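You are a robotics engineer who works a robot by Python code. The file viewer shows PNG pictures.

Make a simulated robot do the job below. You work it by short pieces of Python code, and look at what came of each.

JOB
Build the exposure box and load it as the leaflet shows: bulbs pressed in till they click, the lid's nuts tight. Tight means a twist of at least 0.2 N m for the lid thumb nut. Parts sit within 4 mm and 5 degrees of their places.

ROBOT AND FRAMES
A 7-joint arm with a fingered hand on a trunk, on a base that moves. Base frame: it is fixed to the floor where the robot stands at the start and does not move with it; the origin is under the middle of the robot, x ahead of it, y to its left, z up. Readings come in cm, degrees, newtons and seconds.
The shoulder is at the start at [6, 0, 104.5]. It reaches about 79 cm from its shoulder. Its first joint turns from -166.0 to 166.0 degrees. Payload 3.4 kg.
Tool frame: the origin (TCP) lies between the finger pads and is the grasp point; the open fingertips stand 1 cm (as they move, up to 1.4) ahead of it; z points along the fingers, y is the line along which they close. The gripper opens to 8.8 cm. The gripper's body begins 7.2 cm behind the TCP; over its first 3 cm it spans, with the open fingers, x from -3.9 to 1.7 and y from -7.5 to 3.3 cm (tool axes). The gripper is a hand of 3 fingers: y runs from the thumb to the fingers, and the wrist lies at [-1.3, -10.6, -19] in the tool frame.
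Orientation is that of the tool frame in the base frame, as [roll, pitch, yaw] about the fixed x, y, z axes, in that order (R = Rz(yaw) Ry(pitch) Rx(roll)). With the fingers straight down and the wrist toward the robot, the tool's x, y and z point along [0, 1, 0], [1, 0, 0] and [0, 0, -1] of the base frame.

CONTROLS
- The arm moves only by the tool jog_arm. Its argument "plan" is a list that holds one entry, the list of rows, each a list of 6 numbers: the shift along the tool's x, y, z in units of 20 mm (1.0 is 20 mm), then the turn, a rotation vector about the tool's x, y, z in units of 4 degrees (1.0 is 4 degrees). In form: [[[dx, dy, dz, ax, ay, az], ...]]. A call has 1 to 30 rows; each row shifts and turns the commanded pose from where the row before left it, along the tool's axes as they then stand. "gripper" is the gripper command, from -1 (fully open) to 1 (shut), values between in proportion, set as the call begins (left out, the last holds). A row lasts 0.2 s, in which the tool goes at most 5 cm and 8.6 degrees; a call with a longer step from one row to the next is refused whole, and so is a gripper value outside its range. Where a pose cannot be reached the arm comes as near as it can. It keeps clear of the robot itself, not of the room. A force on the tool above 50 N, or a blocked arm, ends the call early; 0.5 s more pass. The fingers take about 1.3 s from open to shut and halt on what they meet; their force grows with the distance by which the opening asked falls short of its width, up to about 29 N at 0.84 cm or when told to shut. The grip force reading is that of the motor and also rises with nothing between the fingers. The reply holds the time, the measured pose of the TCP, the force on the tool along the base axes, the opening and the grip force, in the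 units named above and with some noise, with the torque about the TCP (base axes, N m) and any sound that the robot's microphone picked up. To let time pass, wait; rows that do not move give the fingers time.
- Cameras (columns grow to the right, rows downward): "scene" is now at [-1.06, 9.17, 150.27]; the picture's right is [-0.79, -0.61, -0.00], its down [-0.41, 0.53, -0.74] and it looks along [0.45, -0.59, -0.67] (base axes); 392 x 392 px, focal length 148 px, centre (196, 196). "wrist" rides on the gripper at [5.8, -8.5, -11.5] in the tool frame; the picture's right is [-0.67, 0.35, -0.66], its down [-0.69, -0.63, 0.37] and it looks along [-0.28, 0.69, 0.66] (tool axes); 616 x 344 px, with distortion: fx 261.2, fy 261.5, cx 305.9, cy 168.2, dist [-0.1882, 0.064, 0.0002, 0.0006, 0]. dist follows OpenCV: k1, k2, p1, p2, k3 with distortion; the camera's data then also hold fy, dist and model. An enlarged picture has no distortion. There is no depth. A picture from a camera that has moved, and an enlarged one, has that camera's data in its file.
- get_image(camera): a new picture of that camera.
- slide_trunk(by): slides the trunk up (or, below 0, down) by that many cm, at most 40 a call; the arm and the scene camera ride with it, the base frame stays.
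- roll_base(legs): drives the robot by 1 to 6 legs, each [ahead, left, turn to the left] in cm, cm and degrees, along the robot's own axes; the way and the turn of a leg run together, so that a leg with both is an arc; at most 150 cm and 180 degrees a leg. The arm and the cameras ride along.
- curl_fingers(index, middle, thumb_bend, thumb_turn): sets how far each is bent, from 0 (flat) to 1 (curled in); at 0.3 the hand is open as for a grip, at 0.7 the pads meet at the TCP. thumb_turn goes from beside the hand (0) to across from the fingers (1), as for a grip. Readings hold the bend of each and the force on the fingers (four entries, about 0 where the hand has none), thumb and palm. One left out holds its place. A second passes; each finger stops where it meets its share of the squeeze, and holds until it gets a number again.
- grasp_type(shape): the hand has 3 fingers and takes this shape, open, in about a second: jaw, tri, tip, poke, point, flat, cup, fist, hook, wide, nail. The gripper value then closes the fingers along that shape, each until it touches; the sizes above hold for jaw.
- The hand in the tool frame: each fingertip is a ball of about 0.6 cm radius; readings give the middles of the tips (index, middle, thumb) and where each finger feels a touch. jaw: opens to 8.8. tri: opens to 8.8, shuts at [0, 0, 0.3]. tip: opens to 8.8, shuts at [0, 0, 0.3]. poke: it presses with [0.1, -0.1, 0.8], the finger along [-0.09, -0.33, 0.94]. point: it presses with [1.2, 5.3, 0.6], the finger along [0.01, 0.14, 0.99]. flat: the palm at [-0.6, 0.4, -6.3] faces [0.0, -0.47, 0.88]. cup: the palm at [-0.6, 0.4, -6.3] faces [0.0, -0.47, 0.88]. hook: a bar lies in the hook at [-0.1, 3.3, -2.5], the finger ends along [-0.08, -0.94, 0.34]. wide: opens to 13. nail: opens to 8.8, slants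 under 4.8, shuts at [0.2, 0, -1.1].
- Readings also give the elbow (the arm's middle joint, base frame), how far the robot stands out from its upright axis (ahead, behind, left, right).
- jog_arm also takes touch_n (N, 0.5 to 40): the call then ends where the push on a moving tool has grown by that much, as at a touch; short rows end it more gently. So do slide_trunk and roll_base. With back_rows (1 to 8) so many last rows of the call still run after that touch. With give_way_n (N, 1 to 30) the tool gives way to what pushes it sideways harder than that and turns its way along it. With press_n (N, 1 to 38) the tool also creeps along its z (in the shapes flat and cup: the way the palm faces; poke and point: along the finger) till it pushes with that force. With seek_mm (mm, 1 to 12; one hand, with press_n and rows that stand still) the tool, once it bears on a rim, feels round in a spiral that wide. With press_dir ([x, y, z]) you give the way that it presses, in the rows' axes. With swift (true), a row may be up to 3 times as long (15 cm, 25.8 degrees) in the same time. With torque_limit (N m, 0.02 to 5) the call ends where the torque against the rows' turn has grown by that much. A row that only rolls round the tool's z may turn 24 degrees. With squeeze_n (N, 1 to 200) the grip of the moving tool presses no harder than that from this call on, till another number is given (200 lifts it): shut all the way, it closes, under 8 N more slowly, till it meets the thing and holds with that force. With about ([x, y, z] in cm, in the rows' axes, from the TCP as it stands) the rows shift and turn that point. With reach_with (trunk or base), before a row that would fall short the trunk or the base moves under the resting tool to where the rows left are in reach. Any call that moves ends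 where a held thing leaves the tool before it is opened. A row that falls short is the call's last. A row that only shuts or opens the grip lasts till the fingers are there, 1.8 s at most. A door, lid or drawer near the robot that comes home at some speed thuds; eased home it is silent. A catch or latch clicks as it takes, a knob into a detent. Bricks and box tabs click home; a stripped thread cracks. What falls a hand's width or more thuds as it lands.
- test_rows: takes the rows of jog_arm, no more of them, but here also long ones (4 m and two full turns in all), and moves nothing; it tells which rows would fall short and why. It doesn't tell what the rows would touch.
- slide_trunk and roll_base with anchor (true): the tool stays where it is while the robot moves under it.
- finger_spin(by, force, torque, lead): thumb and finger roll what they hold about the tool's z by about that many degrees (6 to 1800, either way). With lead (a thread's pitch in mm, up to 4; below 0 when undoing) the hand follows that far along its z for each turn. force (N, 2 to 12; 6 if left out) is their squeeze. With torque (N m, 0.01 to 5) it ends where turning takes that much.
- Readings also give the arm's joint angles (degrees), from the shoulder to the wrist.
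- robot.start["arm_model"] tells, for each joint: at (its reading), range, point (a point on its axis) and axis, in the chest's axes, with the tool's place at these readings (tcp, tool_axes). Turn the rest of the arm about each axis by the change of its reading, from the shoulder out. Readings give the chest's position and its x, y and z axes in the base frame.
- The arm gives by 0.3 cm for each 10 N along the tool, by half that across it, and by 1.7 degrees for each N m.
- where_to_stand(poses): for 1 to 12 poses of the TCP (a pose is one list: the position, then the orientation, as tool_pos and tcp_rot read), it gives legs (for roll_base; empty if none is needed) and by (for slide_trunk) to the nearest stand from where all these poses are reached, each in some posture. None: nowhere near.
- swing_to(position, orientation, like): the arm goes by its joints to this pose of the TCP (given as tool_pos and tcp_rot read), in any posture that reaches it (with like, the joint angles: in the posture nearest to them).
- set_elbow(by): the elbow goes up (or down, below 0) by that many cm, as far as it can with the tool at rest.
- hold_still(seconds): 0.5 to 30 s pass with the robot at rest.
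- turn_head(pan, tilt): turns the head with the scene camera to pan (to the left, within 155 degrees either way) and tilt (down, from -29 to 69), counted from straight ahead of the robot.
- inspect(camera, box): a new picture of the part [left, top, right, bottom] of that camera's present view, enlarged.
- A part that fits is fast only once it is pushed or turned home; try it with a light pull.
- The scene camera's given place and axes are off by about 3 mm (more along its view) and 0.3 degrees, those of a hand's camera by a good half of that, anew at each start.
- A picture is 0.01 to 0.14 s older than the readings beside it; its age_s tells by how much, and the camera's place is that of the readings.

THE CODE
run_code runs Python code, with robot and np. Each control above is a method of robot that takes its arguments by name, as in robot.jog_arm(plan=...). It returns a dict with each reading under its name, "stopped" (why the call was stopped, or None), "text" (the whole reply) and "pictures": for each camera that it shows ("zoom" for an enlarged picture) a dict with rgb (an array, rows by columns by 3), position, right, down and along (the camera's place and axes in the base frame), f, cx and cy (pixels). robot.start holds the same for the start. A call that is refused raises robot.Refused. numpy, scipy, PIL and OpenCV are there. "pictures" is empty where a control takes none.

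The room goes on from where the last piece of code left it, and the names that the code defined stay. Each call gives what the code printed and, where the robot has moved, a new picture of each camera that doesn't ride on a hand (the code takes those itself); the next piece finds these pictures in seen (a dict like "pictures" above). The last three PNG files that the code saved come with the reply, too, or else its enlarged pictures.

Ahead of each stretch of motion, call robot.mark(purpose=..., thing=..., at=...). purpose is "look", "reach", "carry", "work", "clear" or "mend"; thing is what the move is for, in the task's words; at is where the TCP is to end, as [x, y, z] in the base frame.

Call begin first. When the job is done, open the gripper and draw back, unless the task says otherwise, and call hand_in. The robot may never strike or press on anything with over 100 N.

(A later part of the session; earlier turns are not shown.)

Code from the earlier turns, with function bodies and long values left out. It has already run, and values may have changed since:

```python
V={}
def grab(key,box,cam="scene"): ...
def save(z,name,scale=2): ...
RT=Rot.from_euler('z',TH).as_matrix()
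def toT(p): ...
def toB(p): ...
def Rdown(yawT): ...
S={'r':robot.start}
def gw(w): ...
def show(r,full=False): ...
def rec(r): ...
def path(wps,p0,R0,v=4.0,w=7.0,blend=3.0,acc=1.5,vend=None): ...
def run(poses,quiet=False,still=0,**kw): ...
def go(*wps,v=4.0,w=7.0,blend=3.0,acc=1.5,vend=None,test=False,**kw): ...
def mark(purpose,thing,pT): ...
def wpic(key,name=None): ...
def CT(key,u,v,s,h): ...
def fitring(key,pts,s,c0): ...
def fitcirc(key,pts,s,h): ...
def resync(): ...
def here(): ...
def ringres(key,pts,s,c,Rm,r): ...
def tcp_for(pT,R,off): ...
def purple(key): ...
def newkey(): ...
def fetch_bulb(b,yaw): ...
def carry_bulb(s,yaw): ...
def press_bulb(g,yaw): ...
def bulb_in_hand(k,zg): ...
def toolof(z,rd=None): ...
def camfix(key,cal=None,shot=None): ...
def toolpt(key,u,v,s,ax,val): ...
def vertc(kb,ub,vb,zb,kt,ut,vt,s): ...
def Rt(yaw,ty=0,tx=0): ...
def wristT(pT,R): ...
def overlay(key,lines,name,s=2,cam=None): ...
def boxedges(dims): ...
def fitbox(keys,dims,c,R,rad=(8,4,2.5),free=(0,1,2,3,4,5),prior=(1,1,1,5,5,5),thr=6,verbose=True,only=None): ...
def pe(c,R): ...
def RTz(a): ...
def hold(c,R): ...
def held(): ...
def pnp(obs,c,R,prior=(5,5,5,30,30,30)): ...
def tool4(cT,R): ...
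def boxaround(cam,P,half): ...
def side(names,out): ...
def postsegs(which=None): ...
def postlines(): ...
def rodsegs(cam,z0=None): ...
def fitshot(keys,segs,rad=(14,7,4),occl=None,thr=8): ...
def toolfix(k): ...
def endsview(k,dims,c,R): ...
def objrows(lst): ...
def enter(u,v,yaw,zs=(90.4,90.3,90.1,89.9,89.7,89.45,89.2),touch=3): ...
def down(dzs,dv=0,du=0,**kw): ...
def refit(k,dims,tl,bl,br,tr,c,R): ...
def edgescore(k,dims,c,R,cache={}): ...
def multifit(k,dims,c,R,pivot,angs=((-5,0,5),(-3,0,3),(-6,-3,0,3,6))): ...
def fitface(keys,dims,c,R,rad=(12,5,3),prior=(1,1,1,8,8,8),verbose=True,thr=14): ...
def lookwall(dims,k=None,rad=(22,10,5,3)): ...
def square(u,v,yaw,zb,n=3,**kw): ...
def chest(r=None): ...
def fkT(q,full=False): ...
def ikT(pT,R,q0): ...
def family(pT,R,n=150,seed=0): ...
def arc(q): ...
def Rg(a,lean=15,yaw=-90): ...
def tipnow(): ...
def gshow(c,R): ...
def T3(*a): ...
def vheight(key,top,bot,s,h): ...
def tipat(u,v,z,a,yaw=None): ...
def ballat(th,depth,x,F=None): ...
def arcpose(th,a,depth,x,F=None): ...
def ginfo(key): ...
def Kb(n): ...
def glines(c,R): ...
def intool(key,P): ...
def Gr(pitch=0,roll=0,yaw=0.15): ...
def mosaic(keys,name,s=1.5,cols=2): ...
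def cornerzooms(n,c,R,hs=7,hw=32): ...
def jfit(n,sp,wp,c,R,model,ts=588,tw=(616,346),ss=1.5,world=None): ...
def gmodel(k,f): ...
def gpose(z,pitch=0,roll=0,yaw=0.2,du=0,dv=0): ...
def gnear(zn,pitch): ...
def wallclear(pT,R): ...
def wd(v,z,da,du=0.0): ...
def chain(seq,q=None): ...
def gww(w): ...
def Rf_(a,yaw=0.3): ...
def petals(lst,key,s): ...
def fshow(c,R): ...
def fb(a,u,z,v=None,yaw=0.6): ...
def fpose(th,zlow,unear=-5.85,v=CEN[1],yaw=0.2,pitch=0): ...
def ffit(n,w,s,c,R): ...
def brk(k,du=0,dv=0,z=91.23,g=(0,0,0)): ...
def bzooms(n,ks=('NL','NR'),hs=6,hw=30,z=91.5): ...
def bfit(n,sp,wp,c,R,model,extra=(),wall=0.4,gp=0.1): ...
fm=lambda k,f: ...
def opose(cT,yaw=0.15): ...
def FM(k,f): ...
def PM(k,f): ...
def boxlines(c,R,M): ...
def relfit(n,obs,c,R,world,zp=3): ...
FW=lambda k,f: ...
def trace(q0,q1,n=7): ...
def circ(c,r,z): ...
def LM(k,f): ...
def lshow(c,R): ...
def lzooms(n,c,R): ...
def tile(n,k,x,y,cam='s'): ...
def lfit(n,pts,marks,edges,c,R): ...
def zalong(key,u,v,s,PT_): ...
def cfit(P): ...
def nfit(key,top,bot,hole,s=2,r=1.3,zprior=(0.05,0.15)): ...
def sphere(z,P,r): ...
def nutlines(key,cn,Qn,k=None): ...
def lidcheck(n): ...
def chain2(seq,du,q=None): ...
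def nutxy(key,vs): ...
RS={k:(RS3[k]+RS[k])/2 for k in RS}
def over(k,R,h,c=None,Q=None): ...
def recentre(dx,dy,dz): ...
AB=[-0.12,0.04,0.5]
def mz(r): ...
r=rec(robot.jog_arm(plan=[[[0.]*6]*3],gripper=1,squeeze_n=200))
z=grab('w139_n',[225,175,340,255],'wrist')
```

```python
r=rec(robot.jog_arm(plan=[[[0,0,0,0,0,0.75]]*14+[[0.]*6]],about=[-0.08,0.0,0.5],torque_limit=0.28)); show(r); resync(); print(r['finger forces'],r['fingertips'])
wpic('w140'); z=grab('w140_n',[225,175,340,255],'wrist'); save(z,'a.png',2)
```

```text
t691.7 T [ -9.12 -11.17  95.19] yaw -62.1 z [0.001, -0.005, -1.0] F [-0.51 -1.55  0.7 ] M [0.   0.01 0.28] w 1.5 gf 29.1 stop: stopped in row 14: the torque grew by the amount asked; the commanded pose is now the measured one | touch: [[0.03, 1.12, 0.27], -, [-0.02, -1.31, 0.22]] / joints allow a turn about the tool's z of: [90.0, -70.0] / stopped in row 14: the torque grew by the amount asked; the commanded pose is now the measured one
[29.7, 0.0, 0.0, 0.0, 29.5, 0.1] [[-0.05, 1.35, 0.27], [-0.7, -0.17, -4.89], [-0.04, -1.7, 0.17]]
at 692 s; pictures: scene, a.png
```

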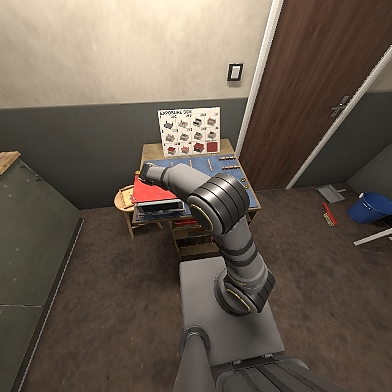

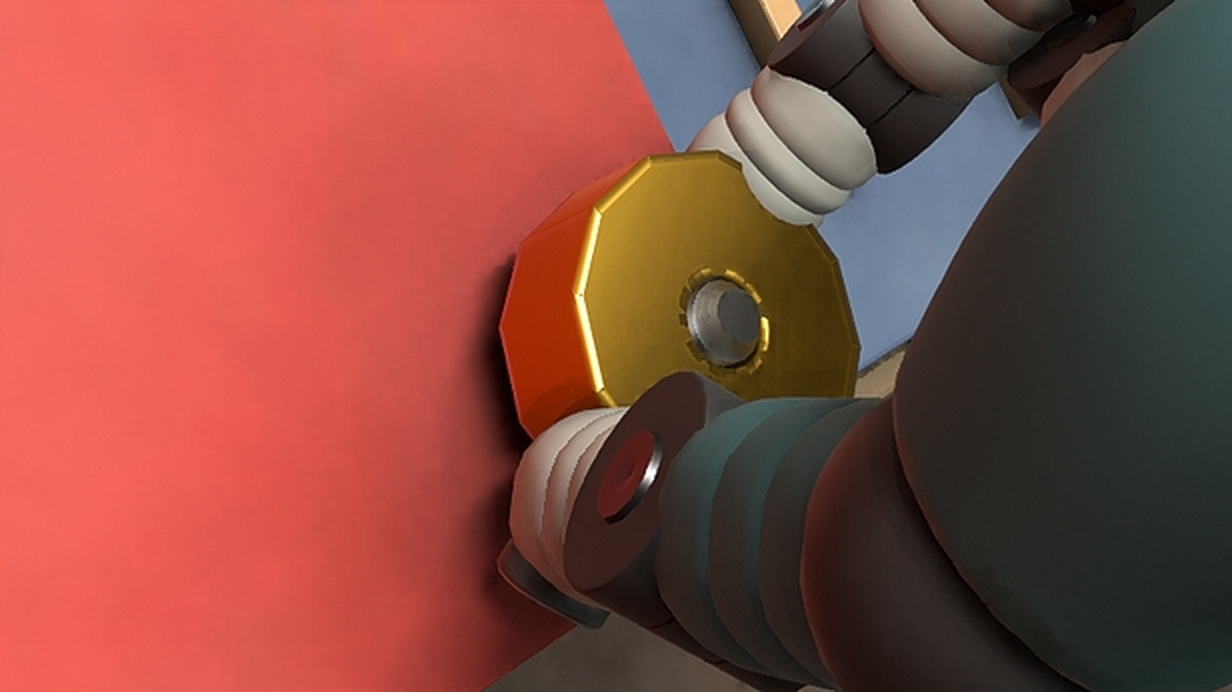

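```python
p=here(); R0=S['R'].copy(); mark('clear','thumb nut',p+np.array([0,0,3]))
seq=[(p+np.array([0,0,3.0]),R0),((-2,-24,97.5),-48),((6.8,-48.5,89),-27),((7.6,-50.95,85.3),-27)]
chain(seq)
ps=path([(toB(a),Rdown(b) if np.isscalar(b) else b) for a,b in seq],S['p'],S['R'],3.8,6,2.5,1.5,None)
r=run([(S['p'],S['R'])]*2+ps[:3],gripper=gw(3.7),squeeze_n=9,quiet=True) if False else None
mark('reach','thumb nut',(7.6,-50.95,82.3))
r=run([(S['p'],S['R'])]*3+ps,gripper=gw(3.7),squeeze_n=9,still=2); print(r['fingertips'],r['joint angles'])
wpic('w141'); z=grab('w141_n',boxaround('wrist',toB((7.6,-50.95,82)),32),'wrist'); save(z,'a.png',2)
lidcheck(141)
```

```text
[ -9.1 -11.2  98.2] [-40.  21.  -5.  96. -37.  74. 112.] e 0.00 wrist [-15.3  -2.3 117.1] elbow [-39. -19. 128.]
[ -2.  -24.   97.5] [-24.  18. -11. 101. -39.  50.  85.] e 0.00 wrist [-10.1 -17.  116.5] elbow [-38. -23. 128.]
[  6.8 -48.5  89. ] [ 27.  44.   8.  77. -21.  23.  21.] e 0.00 wrist [ -3.2 -44.8 108. ] elbow [-30. -36. 121.]
[  7.6 -51.   85.3] [ 29.  52.   9.  71. -21.  21.  18.] e 0.00 wrist [ -2.4 -47.3 104.3] elbow [-29. -38. 118.]
t696.9 T [  7.37 -51.06  85.23] yaw -27.5 z [0.002, 0.007, -1.0] F [-0.45  0.02 -0.8 ] M [-0.02  0.04 -0.01] w 3.73 gf 0.2 stop: None | mean force: [0.24, -0.34, -0.44] / joints allow a turn about the tool's z of: [60.0, -60.0]
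[[0.07, 2.5, 0.22], [-0.74, -0.32, -3.89], [0.02, -2.47, 0.14]] [29.2, 51.6, 8.2, 71.8, -20.4, 20.9, 18.6]
tile (588, 588, 3)
at 697 s; pictures: scene, a.png, b.png
```

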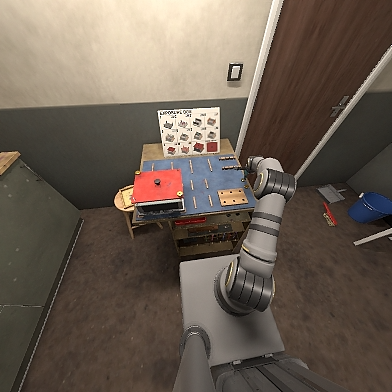

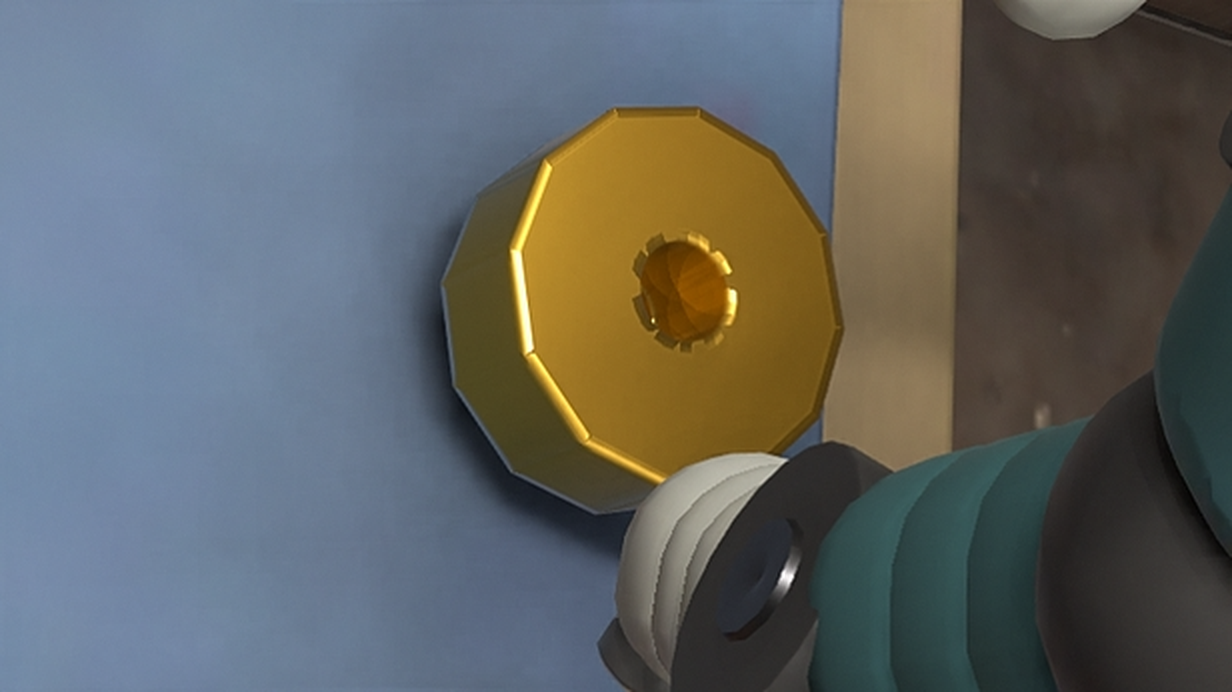

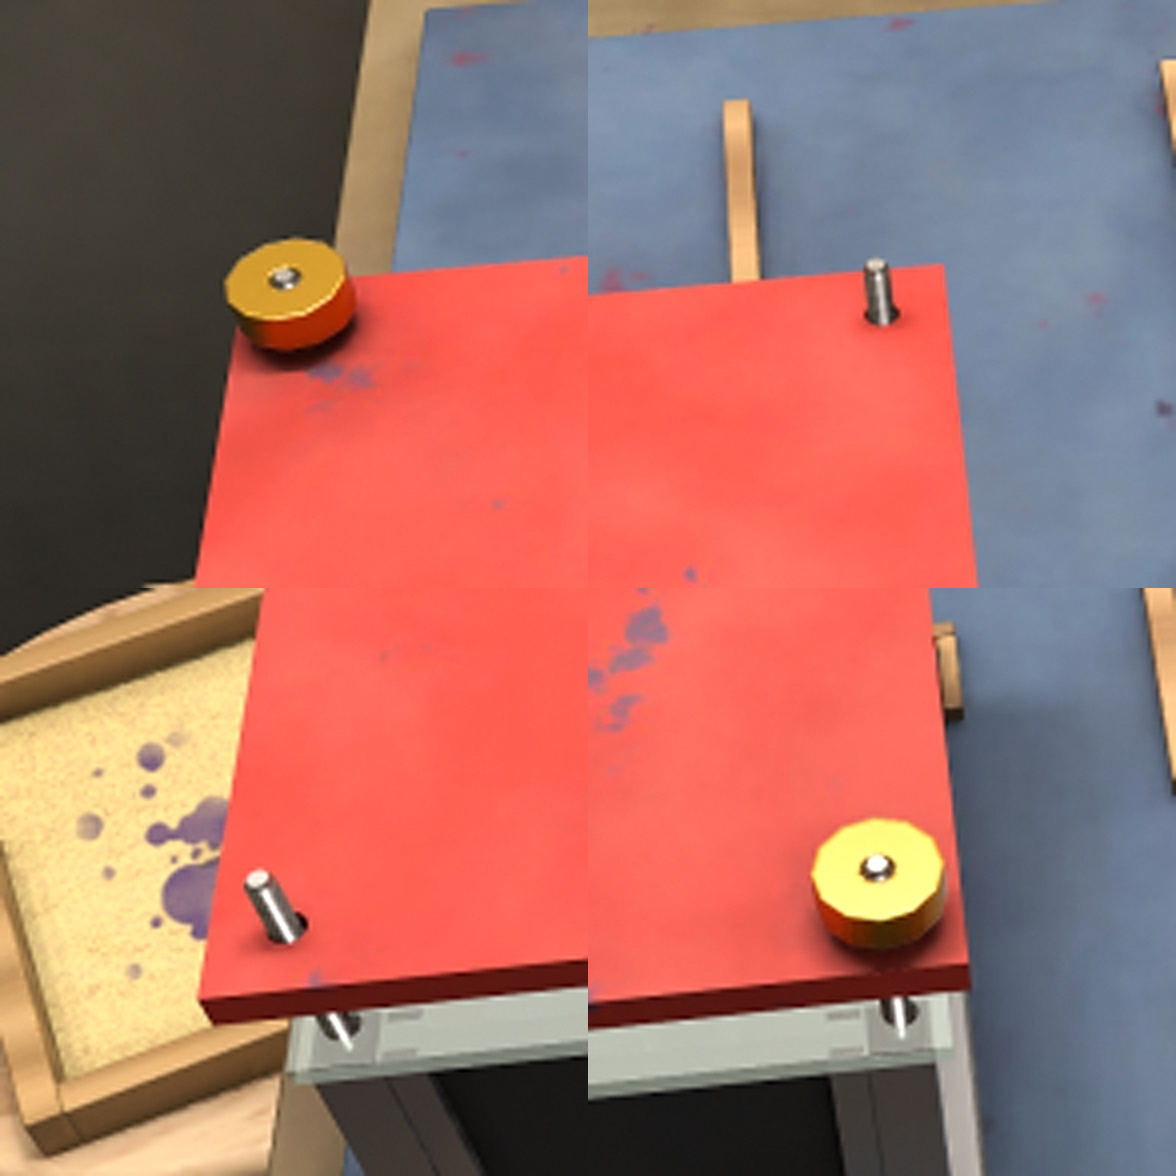

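```python
c_,fl=nutxy('w141_n',[(614,108),(701,106),(777,151),(829,234),(844,329),(822,414),(545,158),(512,250),(525,353),(585,441)])
def descend(c_,fl,want):
    yw=fl+30*np.round((want-fl)/30); R=Rdown(yw)
    err=here()-toT(toolof(V[LASTW])[0])
    tg=np.array([c_[0],c_[1],82.27])-RT.T@R@np.array([-0.17,0,0])+0.6*err
    print(yw,tg.round(2)); return go((tg,R),v=1.2,w=7,acc=0.6,touch_n=3)
LASTW='w141'; r=descend(c_,fl,-24)
wpic('w142'); z=grab('w142_n',[225,175,340,255],'wrist'); save(z,'a.png',2)
```

```text
centre [  7.6  -51.07] r 1.294 flat normals at -14.8 + 30k tcp [  7.36 -51.08  85.19] cmd [  7.6  -50.95  85.3 ]
-14.81278967671651 [  7.79 -50.83  82.34]
t698.8 T [  7.46 -51.05  82.36] yaw -15.4 z [-0.0, 0.0, -1.0] F [-0.85 -0.06 -0.4 ] M [-0.02  0.   -0.02] w 3.73 gf 0.0 stop: None | joints allow a turn about the tool's z of: [70.0, -50.0]
at 699 s; pictures: scene, a.png
```

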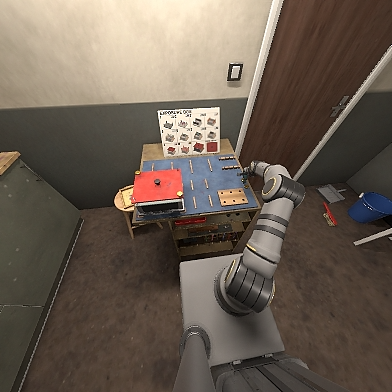

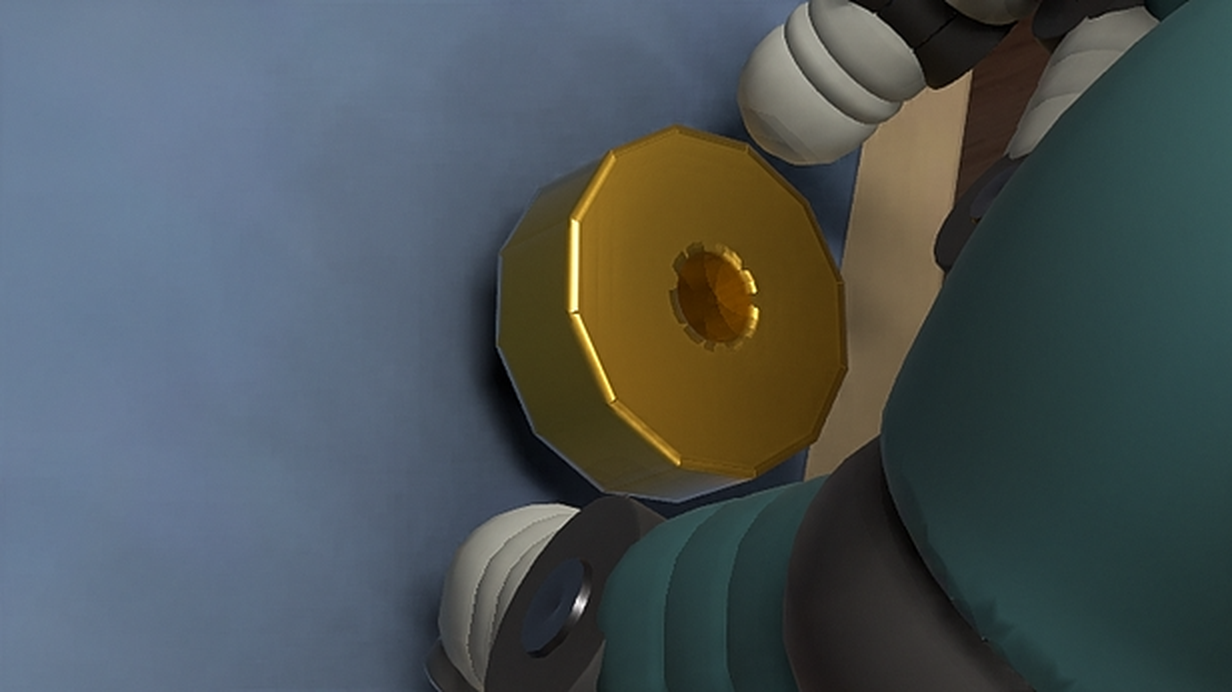

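```python
c1,Q1=nfit('w142_n',{0:(569,314),1:(569,219),2:(610,151),3:(676,125),4:(748,144),5:(809,203),6:(844,283),7:(847,370),8:(816,441),9:(756,477),10:(678,465),11:(611,404)},{0:(496,346),1:(499,254),2:(539,188),11:(535,434)},(714,297),zprior=(0.12,0.01))
def nudge(c1,dz=0):
    p=here(); d=RT.T@S['R']@np.array([c1[0]+0.17,c1[1]+0.03,0])+np.array([0,0,dz]); print(d.round(2))
    run([(toB(p+d),S['R'])],quiet=True)
def pinch():
    r=rec(robot.jog_arm(plan=[[[0.]*6]*3],gripper=1,squeeze_n=9)); show(r); print(r['finger forces'],r['fingertips']); return r
nudge(c1,-0.08); r=pinch()
wpic('w143'); z=grab('w143_n',[225,175,340,255],'wrist'); save(z,'a.png',2)
```

```text
nut top [0.02 0.09 0.13] tilt x,y [ 0.  -0.3] phi 14.6 hub bottom [0.01 0.09 1.63] res 1.7
[ 0.17  0.15 -0.08]
t700.9 T [  7.57 -50.75  82.3 ] yaw -15.4 z [-0.0, 0.0, -1.0] F [-0.74  0.43 -0.1 ] M [-0.    0.01  0.02] w 1.93 gf 9.1 stop: None | mean force: [-0.13, 0.02, 0.06] / touch: [[0.05, 1.0, 0.34], -, [-0.06, -1.52, 0.19]] / joints allow a turn about the tool's z of: [70.0, -50.0]
[7.8, 0.0, 0.0, 0.0, 7.8, 0.1] [[-0.03, 1.31, 0.3], [-0.71, -0.29, -4.48], [0.1, -1.95, 0.24]]
at 701 s; pictures: scene, a.png
```

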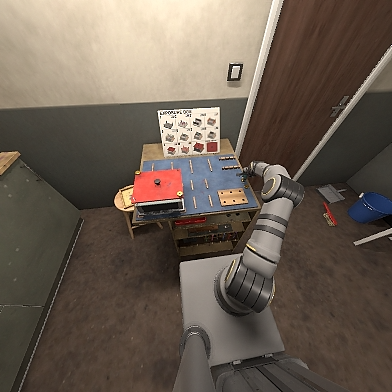

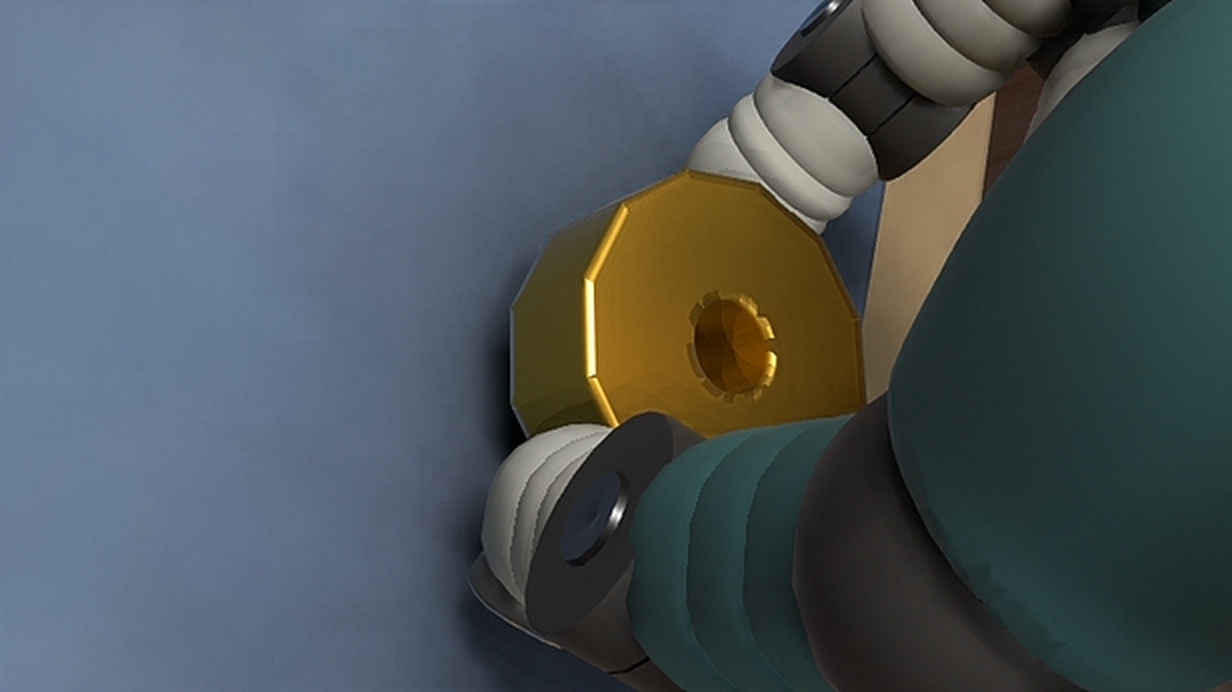

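```python
cn,Qn=nfit('w143_n',{0:(587,378),1:(584,278),2:(622,202),3:(686,169),4:(760,182),5:(824,236),6:(861,319)},{0:(510,405),1:(510,310),2:(548,237)},(732,346),zprior=(0.06,0.01))
resync(); p=here(); Rn=Rdown(28)
seq=[(p+np.array([0,0.6,6]),-15.4),((8,-30,96.5),5),((8,-14,99.3),26),(over('FR',Rn,0.85),Rn)]
chain(seq)
mark('carry','thumb nut',seq[-1][0])
r=go(*seq,v=3.6,w=6,acc=1.0,blend=3.0,still=2); print(r['finger forces'],r['fingertips'],r['joint angles'])
wpic('w144'); z=grab('w144_n',[225,175,340,255],'wrist'); overlay('w144_n',nutlines('w144_n',cn,Qn,'FR'),'a.png',2)
z=grab('s144_n',boxaround('scene',toB(RS['FR']),8)); save(z,'b.png',2)
```

```text
nut top [-0.24 -0.17  0.06] tilt x,y [-1.8  0.1] phi 11.0 hub bottom [-0.24 -0.13  1.56] res 0.9
[  7.6 -50.2  88.3] [ 39.  50.  22.  71. -20.  25.   1.] e 0.00 wrist [ -3.  -48.6 107.3] elbow [-31. -40. 119.]
[  8.  -30.   96.5] [ 29.  36.  32.  82. -20.  31.   1.] e 0.00 wrist [ -2.4 -32.2 115.5] elbow [-32. -34. 124.]
[  8.  -14.   99.3] [ 16.  40.  39.  72. -22.  39.  -5.] e 0.00 wrist [ -1.  -19.8 118.3] elbow [-30. -30. 123.]
[  7.9 -10.7  97.7] [ 12.  42.  38.  71. -24.  37.  -3.] e 0.00 wrist [ -0.9 -16.9 116.7] elbow [-29. -29. 122.]
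t705.1 T [  8.   -10.64  97.59] yaw 28.2 z [0.005, 0.002, -1.0] F [ 0.08  0.8  -0.3 ] M [-0.01 -0.02  0.  ] w 1.86 gf 9.0 stop: None | mean force: [-0.11, 0.16, -0.7] / touch: [[0.01, 1.04, 0.3], -, [0.1, -1.35, 0.15]] / joints allow a turn about the tool's z of: [80.0, -50.0]
[7.6, 0.1, 0.0, 0.0, 7.7, 0.0] [[0.17, 1.25, 0.27], [-0.66, -0.16, -4.87], [0.1, -1.81, 0.25]] [11.7, 42.9, 38.0, 70.9, -23.3, 37.4, -3.8]
at 705 s; pictures: scene, a.png, b.png
```

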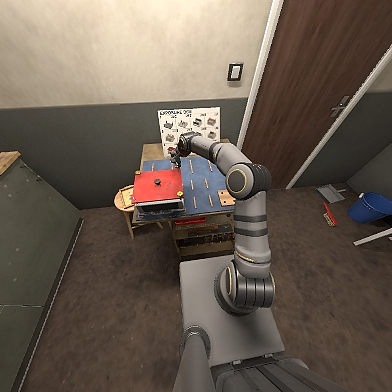

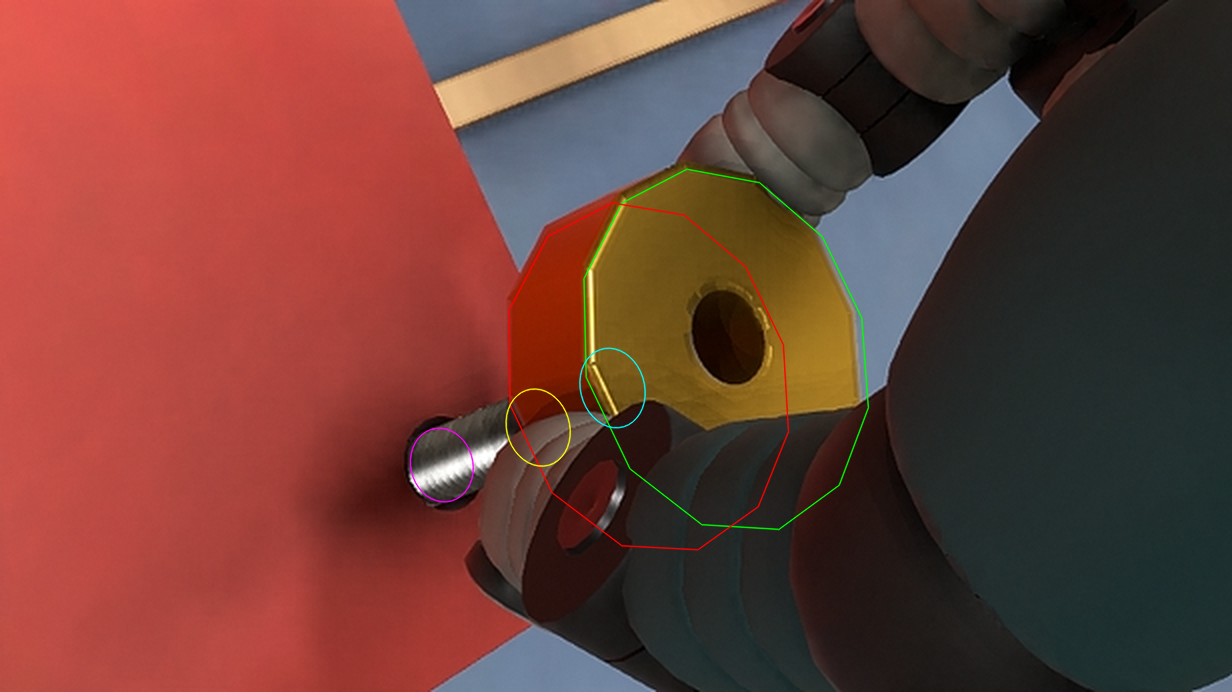

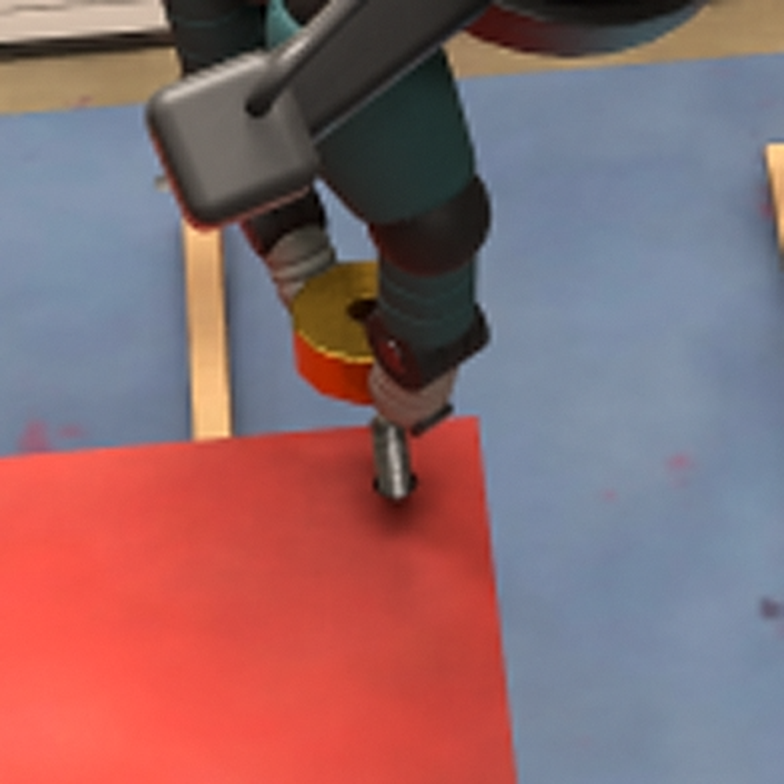

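```python
cn,Qn=nfit('w144_n',{0:(589,365),1:(587,271),2:(622,198),3:(683,162),4:(753,176),5:(815,228),6:(854,310),7:(860,400)},{0:(508,392),1:(508,299),2:(546,227)},(729,337),zprior=(0.05,0.01))
def offs(n,base,zb=93.78):
    pp,Rr=toolof(V[f'w{n}']); hub=toT(pp+Rr@(cn+1.5*Qn[:,2])); top=toT(pp+Rr@cn); rod=CT(f'w{n}_n',*base,2,zb); print('top-rod',(top-rod).round(2),'hub-rod',(hub-rod).round(2),'rod',rod.round(2)); return top,hub,rod
top,hub,rod=offs(144,(441,465))
print('scene',(CT('s144_n',367,309,2,top[2])-CT('s144_n',394,486,2,93.78)).round(2))
p=here(); d=np.array([*(rod-hub)[:2],-0.45]); print(d.round(2))
r=run([(toB(p+d*a),S['R']) for a in (0.4,0.8,1.0)],still=1)
wpic('w145'); z=grab('w145_n',[225,175,340,255],'wrist'); overlay('w145_n',nutlines('w145_n',cn,Qn,'FR'),'a.png',2)
z=grab('s145_n',boxaround('scene',toB(RS['FR']),8)); save(z,'b.png',2)
```

```text
nut top [-0.19 -0.14  0.05] tilt x,y [180.2 182.3] phi 10.6 hub bottom [-0.13 -0.13  1.55] res 2.3
top-rod [0.09 0.09 3.78] hub-rod [0.07 0.15 2.28] rod [  7.87 -11.    93.78]
scene [0.11 0.09 3.78]
[-0.07 -0.15 -0.45]
t706.1 T [  7.9  -10.87  97.23] yaw 28.2 z [0.003, 0.002, -1.0] F [-0.28 -0.35 -0.6 ] M [ 0.02 -0.06 -0.01] w 1.86 gf 8.8 stop: None | touch: [[0.06, 0.99, 0.32], -, [0.02, -1.38, 0.18]] / joints allow a turn about the tool's z of: [80.0, -50.0]
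at 706 s; pictures: scene, a.png, b.png
```

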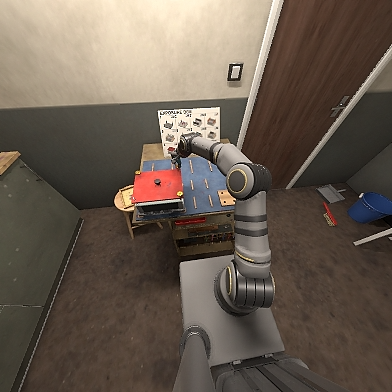

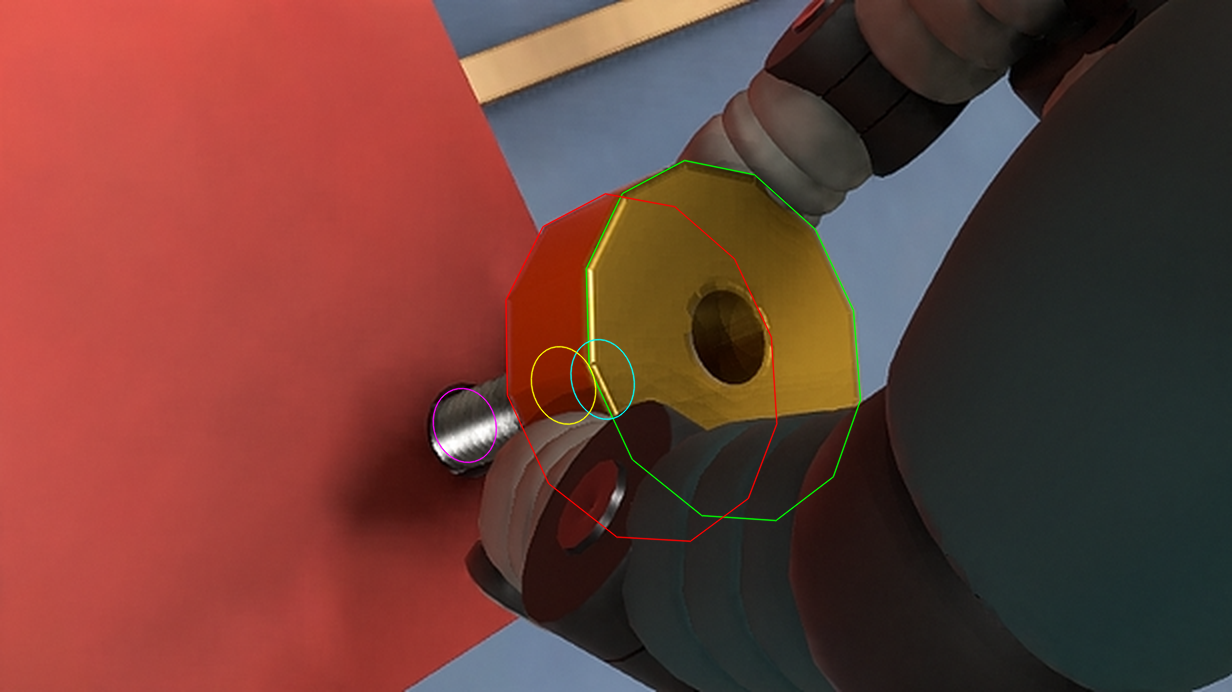

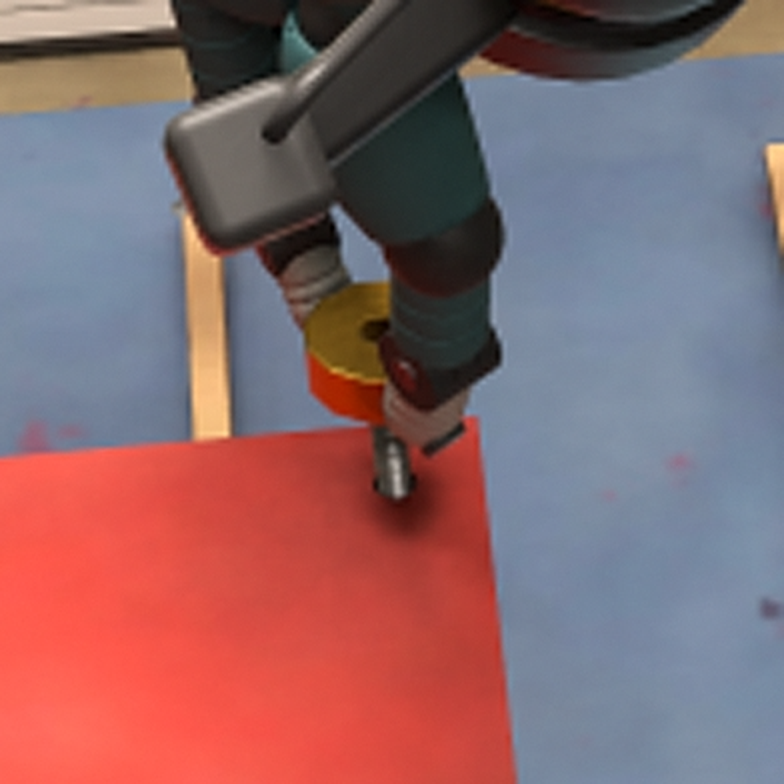

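```python
top,hub,rod=offs(145,(464,430))
def slide(d,depth):
    p=here(); mark('carry','thumb nut',p+np.array([0,0,-depth]))
    zs=[0.15,0.3,0.45,0.6,0.8,1.05,1.3,1.5]+list(np.arange(depth-0.1,depth+0.35,0.13))
    r=run([(toB(p+np.array([d[0],d[1],-z])),S['R']) for z in zs],touch_n=3); print(r['finger forces']); return r
d=(rod-(0.7*hub+0.3*top))[:2]*0.7; print(d.round(2))
r=slide(d,top[2]-95.58+0.1)
wpic('w146'); z=grab('w146_n',[225,175,340,255],'wrist'); save(z,'a.png',2)
```

```text
top-rod [ 0.03 -0.1   3.37] hub-rod [ 0.01 -0.04  1.88] rod [  7.85 -11.03  93.78]
[-0.01  0.04]
t709.1 T [  7.83 -10.87  95.7 ] yaw 28.2 z [0.003, 0.002, -1.0] F [1.32 0.71 0.6 ] M [-0.02  0.02 -0.03] w 1.81 gf 9.3 stop: stopped in row 12: the force on the tool changed by as much as was asked; the commanded pose now lies on the row's line, as far along as the tool got | touch: [[0.12, 1.03, 0.35], -, [0.12, -1.37, 0.17]] / joints allow a turn about the tool's z of: [90.0, -50.0] / stopped in row 12: the force on the tool changed by as much as was asked; the commanded pose now lies on the row's line, as far along as the tool got
[8.6, 0.0, 0.1, 0.1, 7.7, 0.0]
at 709 s; pictures: scene, a.png
```

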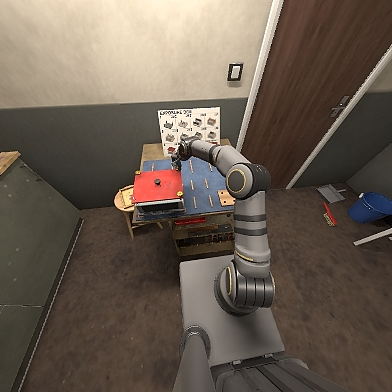

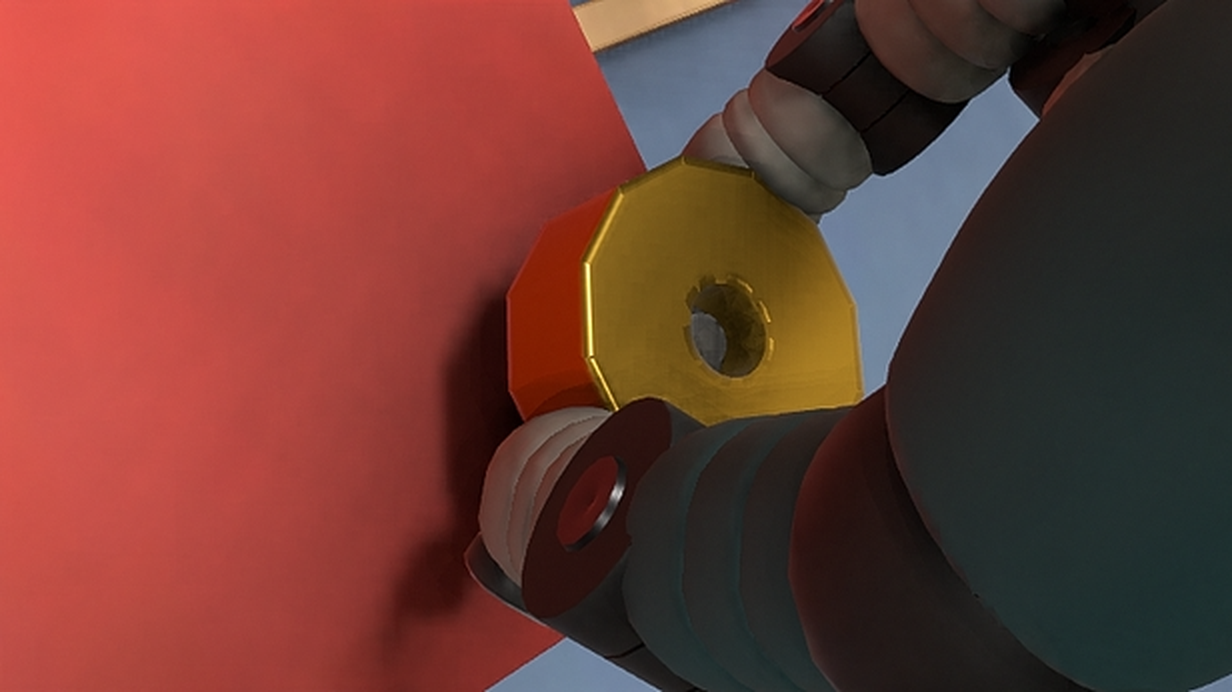

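```python
def spin_down():
    mark('work','thumb nut',here()); tot=0
    for by in (1050,600):
        r=rec(robot.finger_spin(by=by,force=6,torque=0.06,lead=1.0)); show(r); resync()
        if r['stopped']: break
    return r
r=spin_down()
wpic('w147'); z=grab('w147_n',[225,175,340,255],'wrist'); save(z,'a.png',2); lidcheck(147)
```

```text
t762.5 T [  7.86 -10.92  95.32] yaw 28.2 z [0.003, 0.002, -1.0] F [ 0.39  0.84 -0.2 ] M [ 0.03  0.03 -0.03] w 2.41 gf 0.1 stop: None | fingers rolled: 1051.0 / strokes: 27
t781.6 T [  7.96 -10.86  95.27] yaw 28.2 z [0.003, 0.002, -1.0] F [-0.5   1.09 -0.9 ] M [ 0.03 -0.01  0.03] w 2.75 gf 0.1 stop: the twist at the wrist rose to the torque asked for | mean force: [-1.47, -0.84, -0.01] / fingers rolled: 311.0 / strokes: 8 / stopped: the twist at the wrist rose to the torque asked for
tile (588, 588, 3)
at 782 s; pictures: scene, a.png, b.png
```

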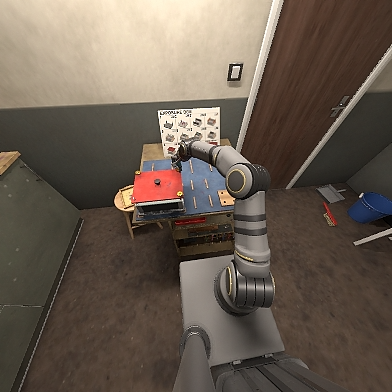

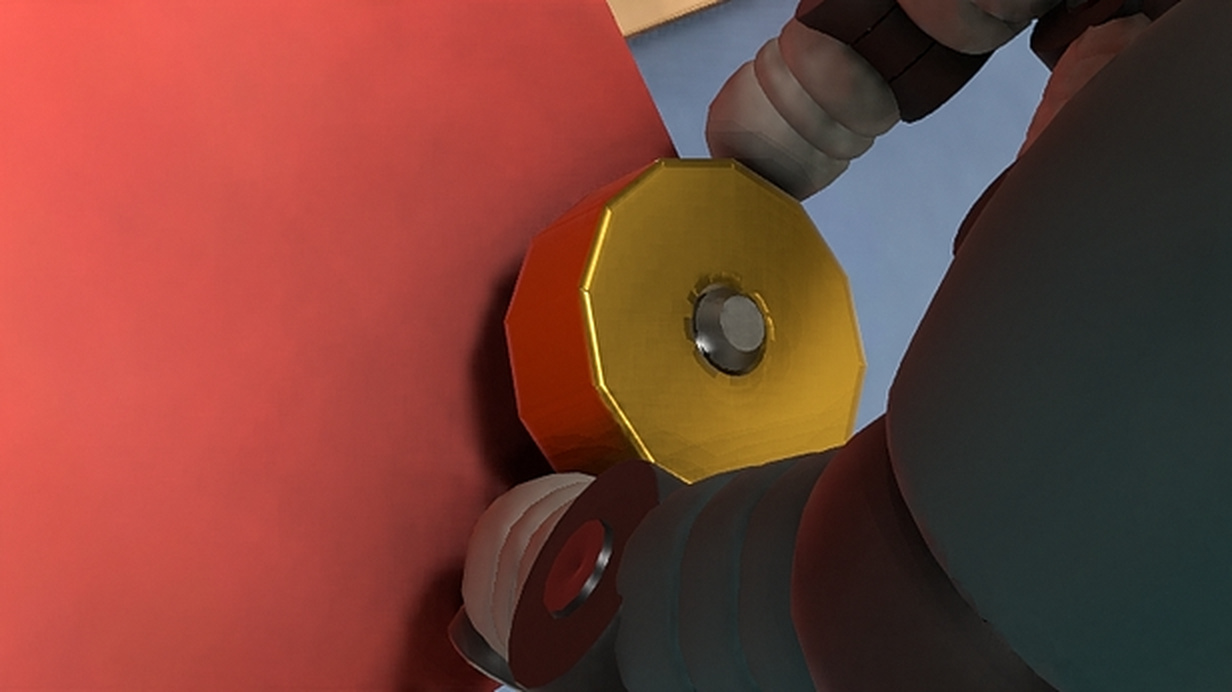

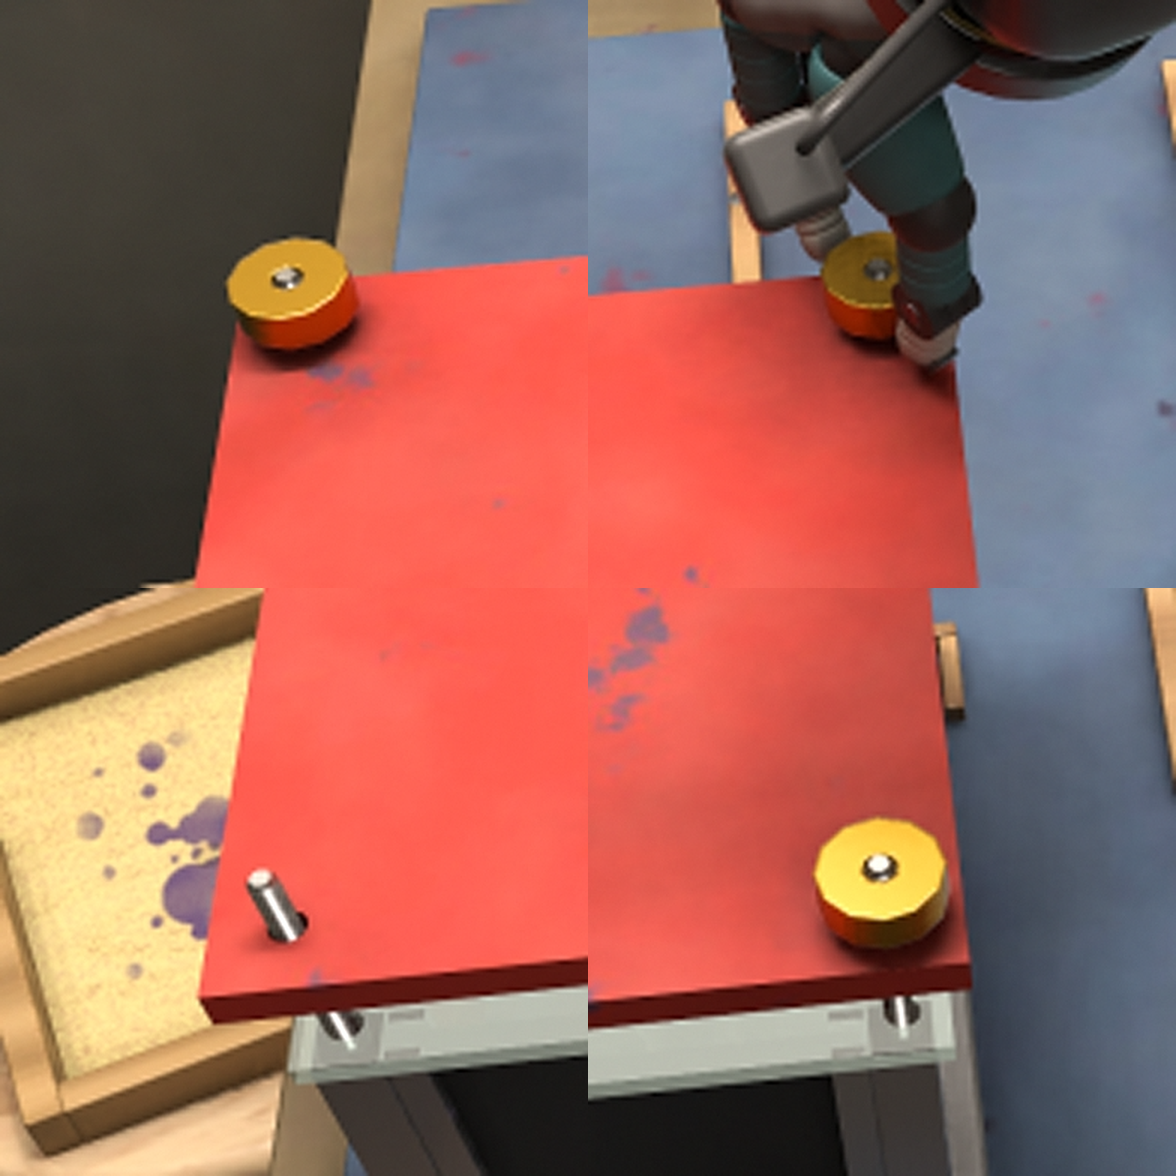

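```python
c1,Q1=nfit('w147_n',{0:(582,290),1:(605,207),2:(661,159),3:(735,158),5:(847,273),6:(866,365),11:(597,387)},{0:(504,320),1:(532,237),11:(519,416)},(730,329),zprior=(0.15,0.02))
def phi_of(Q): return np.degrees(np.arctan2(Q[1,0],Q[0,0]))%30
def tighten(c1,Q1,rows=22,lim=0.28,ccw=True):
    a=(phi_of(Q1)-15)%30          # clockwise turn of the hand that faces the flats
    if ccw and a>6: a-=30
    sh=np.array([c1[0]+0.1,c1[1]-0.02])/2
    print('turn',round(a,1),'shift',(2*sh).round(2))
    mark('work','thumb nut',here())
    r=rec(robot.jog_arm(plan=[[[sh[0],sh[1],0,0,0,0]]+[[0,0,0,0,0,a/8]]*2],about=[-0.1,0,0.5],gripper=gw(3.1)))
    r=rec(robot.jog_arm(plan=[[[0.]*6]*3],gripper=1,squeeze_n=200)); show(r); print(r['finger forces'])
    if min(r['finger forces'][0],r['finger forces'][4])<18: resync(); return r
    r=rec(robot.jog_arm(plan=[[[0,0,0,0,0,0.75]]*rows+[[0.]*6]],about=[-0.08,0.0,0.5],torque_limit=lim)); show(r); resync(); print(r['finger forces']); return r
r=tighten(c1,Q1)
wpic('w148'); z=grab('w148_n',[225,175,340,255],'wrist'); save(z,'a.png',2)
```

```text
nut top [-0.21 -0.01  0.15] tilt x,y [181.4 180.8] phi 1.5 hub bottom [-0.18  0.03  1.65] res 1.2
turn -13.5 shift [-0.11 -0.03]
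t784.4 T [  7.79 -11.14  95.18] yaw 41.2 z [0.001, 0.001, -1.0] F [-0.16 -0.62 -0.4 ] M [ 0.04 -0.01  0.01] w 1.51 gf 29.8 stop: None | mean force: [0.16, 0.2, -0.04] / touch: [[0.0, 1.13, 0.31], -, [-0.05, -1.39, 0.17]] / joints allow a turn about the tool's z of: [100.0, -30.0]
[27.2, 0.0, 0.0, 0.0, 27.2, 0.0]
t791.3 T [  7.75 -11.02  95.14] yaw -24.0 z [0.001, 0.005, -1.0] F [-2.41 -2.19  0.6 ] M [ 0.02 -0.02  0.27] w 1.37 gf 29.0 stop: None | touch: [[-0.06, 1.18, 0.3], -, [-0.03, -1.3, 0.1]] / joints allow a turn about the tool's z of: [30.0, -100.0]
[29.8, 0.0, 0.0, 0.0, 31.0, 0.0]
at 791 s; pictures: scene, a.png
```

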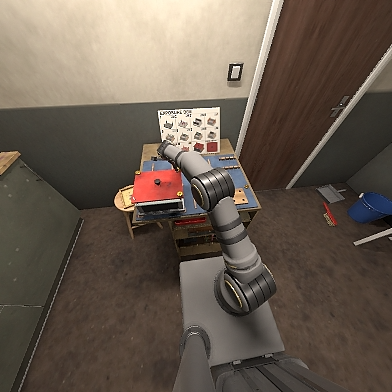

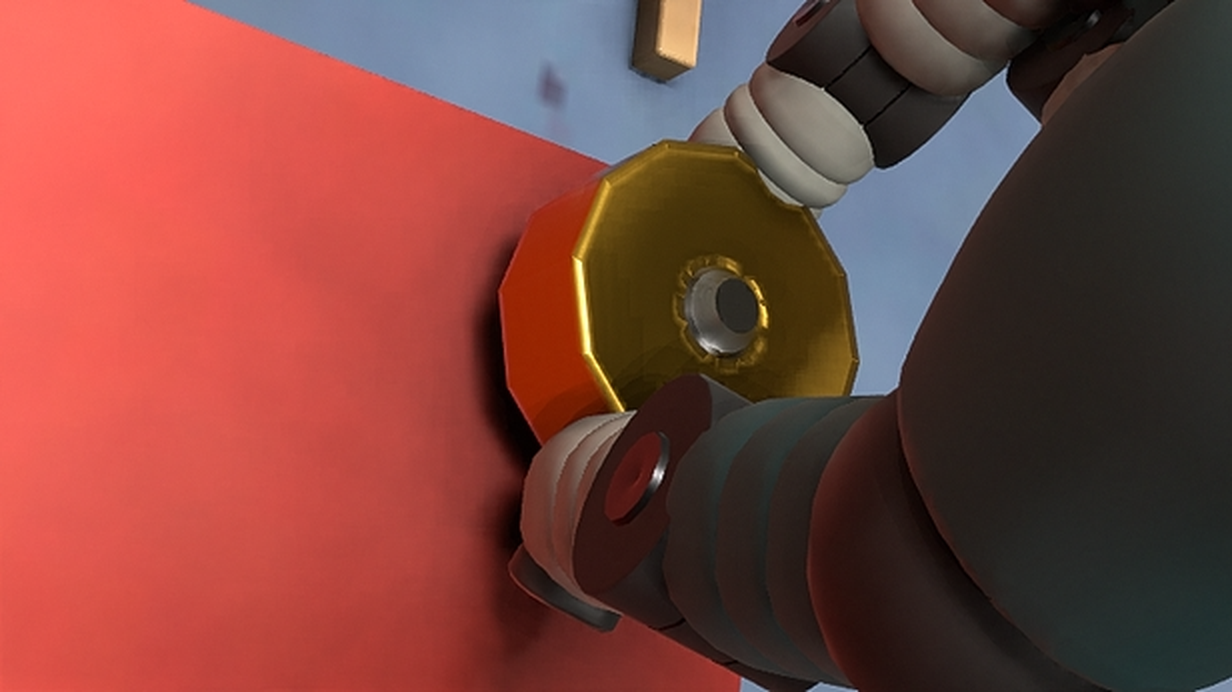

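```python
p=here(); R0=S['R'].copy(); mark('clear','thumb nut',p+np.array([0,0,3]))
seq=[(p+np.array([0,0,3.0]),R0),((6,-24,97),-28),((2.3,-48.5,89),-40),((2.15,-50.92,85.3),-42)]
chain(seq)
ps=path([(toB(a),Rdown(b) if np.isscalar(b) else b) for a,b in seq],S['p'],S['R'],3.8,6,2.5,1.5,None)
mark('reach','thumb nut',(2.0,-50.95,82.3))
r=run([(S['p'],S['R'])]*3+ps,gripper=gw(3.7),squeeze_n=9,still=2); print(r['fingertips'],r['joint angles'])
wpic('w149'); z=grab('w149_n',boxaround('wrist',toB((2.0,-50.95,82)),32),'wrist'); save(z,'a.png',2)
lidcheck(149)
```

```text
[  7.8 -11.1  98.2] [-21.  40.   2.  66. -35.  52.  63.] e 0.00 wrist [ -2.4  -8.  117.2] elbow [-31. -20. 122.]
[  6. -24.  97.] [ -9.  29.  -1.  85. -34.  40.  58.] e 0.00 wrist [ -4.  -20.2 116. ] elbow [-33. -25. 126.]
[  2.3 -48.5  89. ] [ 17.  36.  -4.  91. -29.  21.  45.] e 0.00 wrist [ -6.7 -42.7 108. ] elbow [-32. -33. 124.]
[  2.2 -50.9  85.3] [ 18.  42.  -6.  89. -29.  17.  46.] e 0.00 wrist [ -6.6 -44.8 104.3] elbow [-30. -34. 122.]
t796.3 T [  1.86 -50.83  85.32] yaw -42.6 z [-0.003, 0.002, -1.0] F [0.93 0.86 0.2 ] M [ 0.01 -0.02  0.  ] w 3.65 gf 0.0 stop: None | mean force: [-0.09, -0.27, -0.26] / joints allow a turn about the tool's z of: [80.0, -100.0]
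[[-0.01, 2.43, 0.41], [-0.64, -0.32, -4.07], [-0.06, -2.56, 0.17]] [17.8, 41.4, -6.7, 89.2, -29.5, 17.1, 47.3]
tile (588, 588, 3)
at 796 s; pictures: scene, a.png, b.png
```

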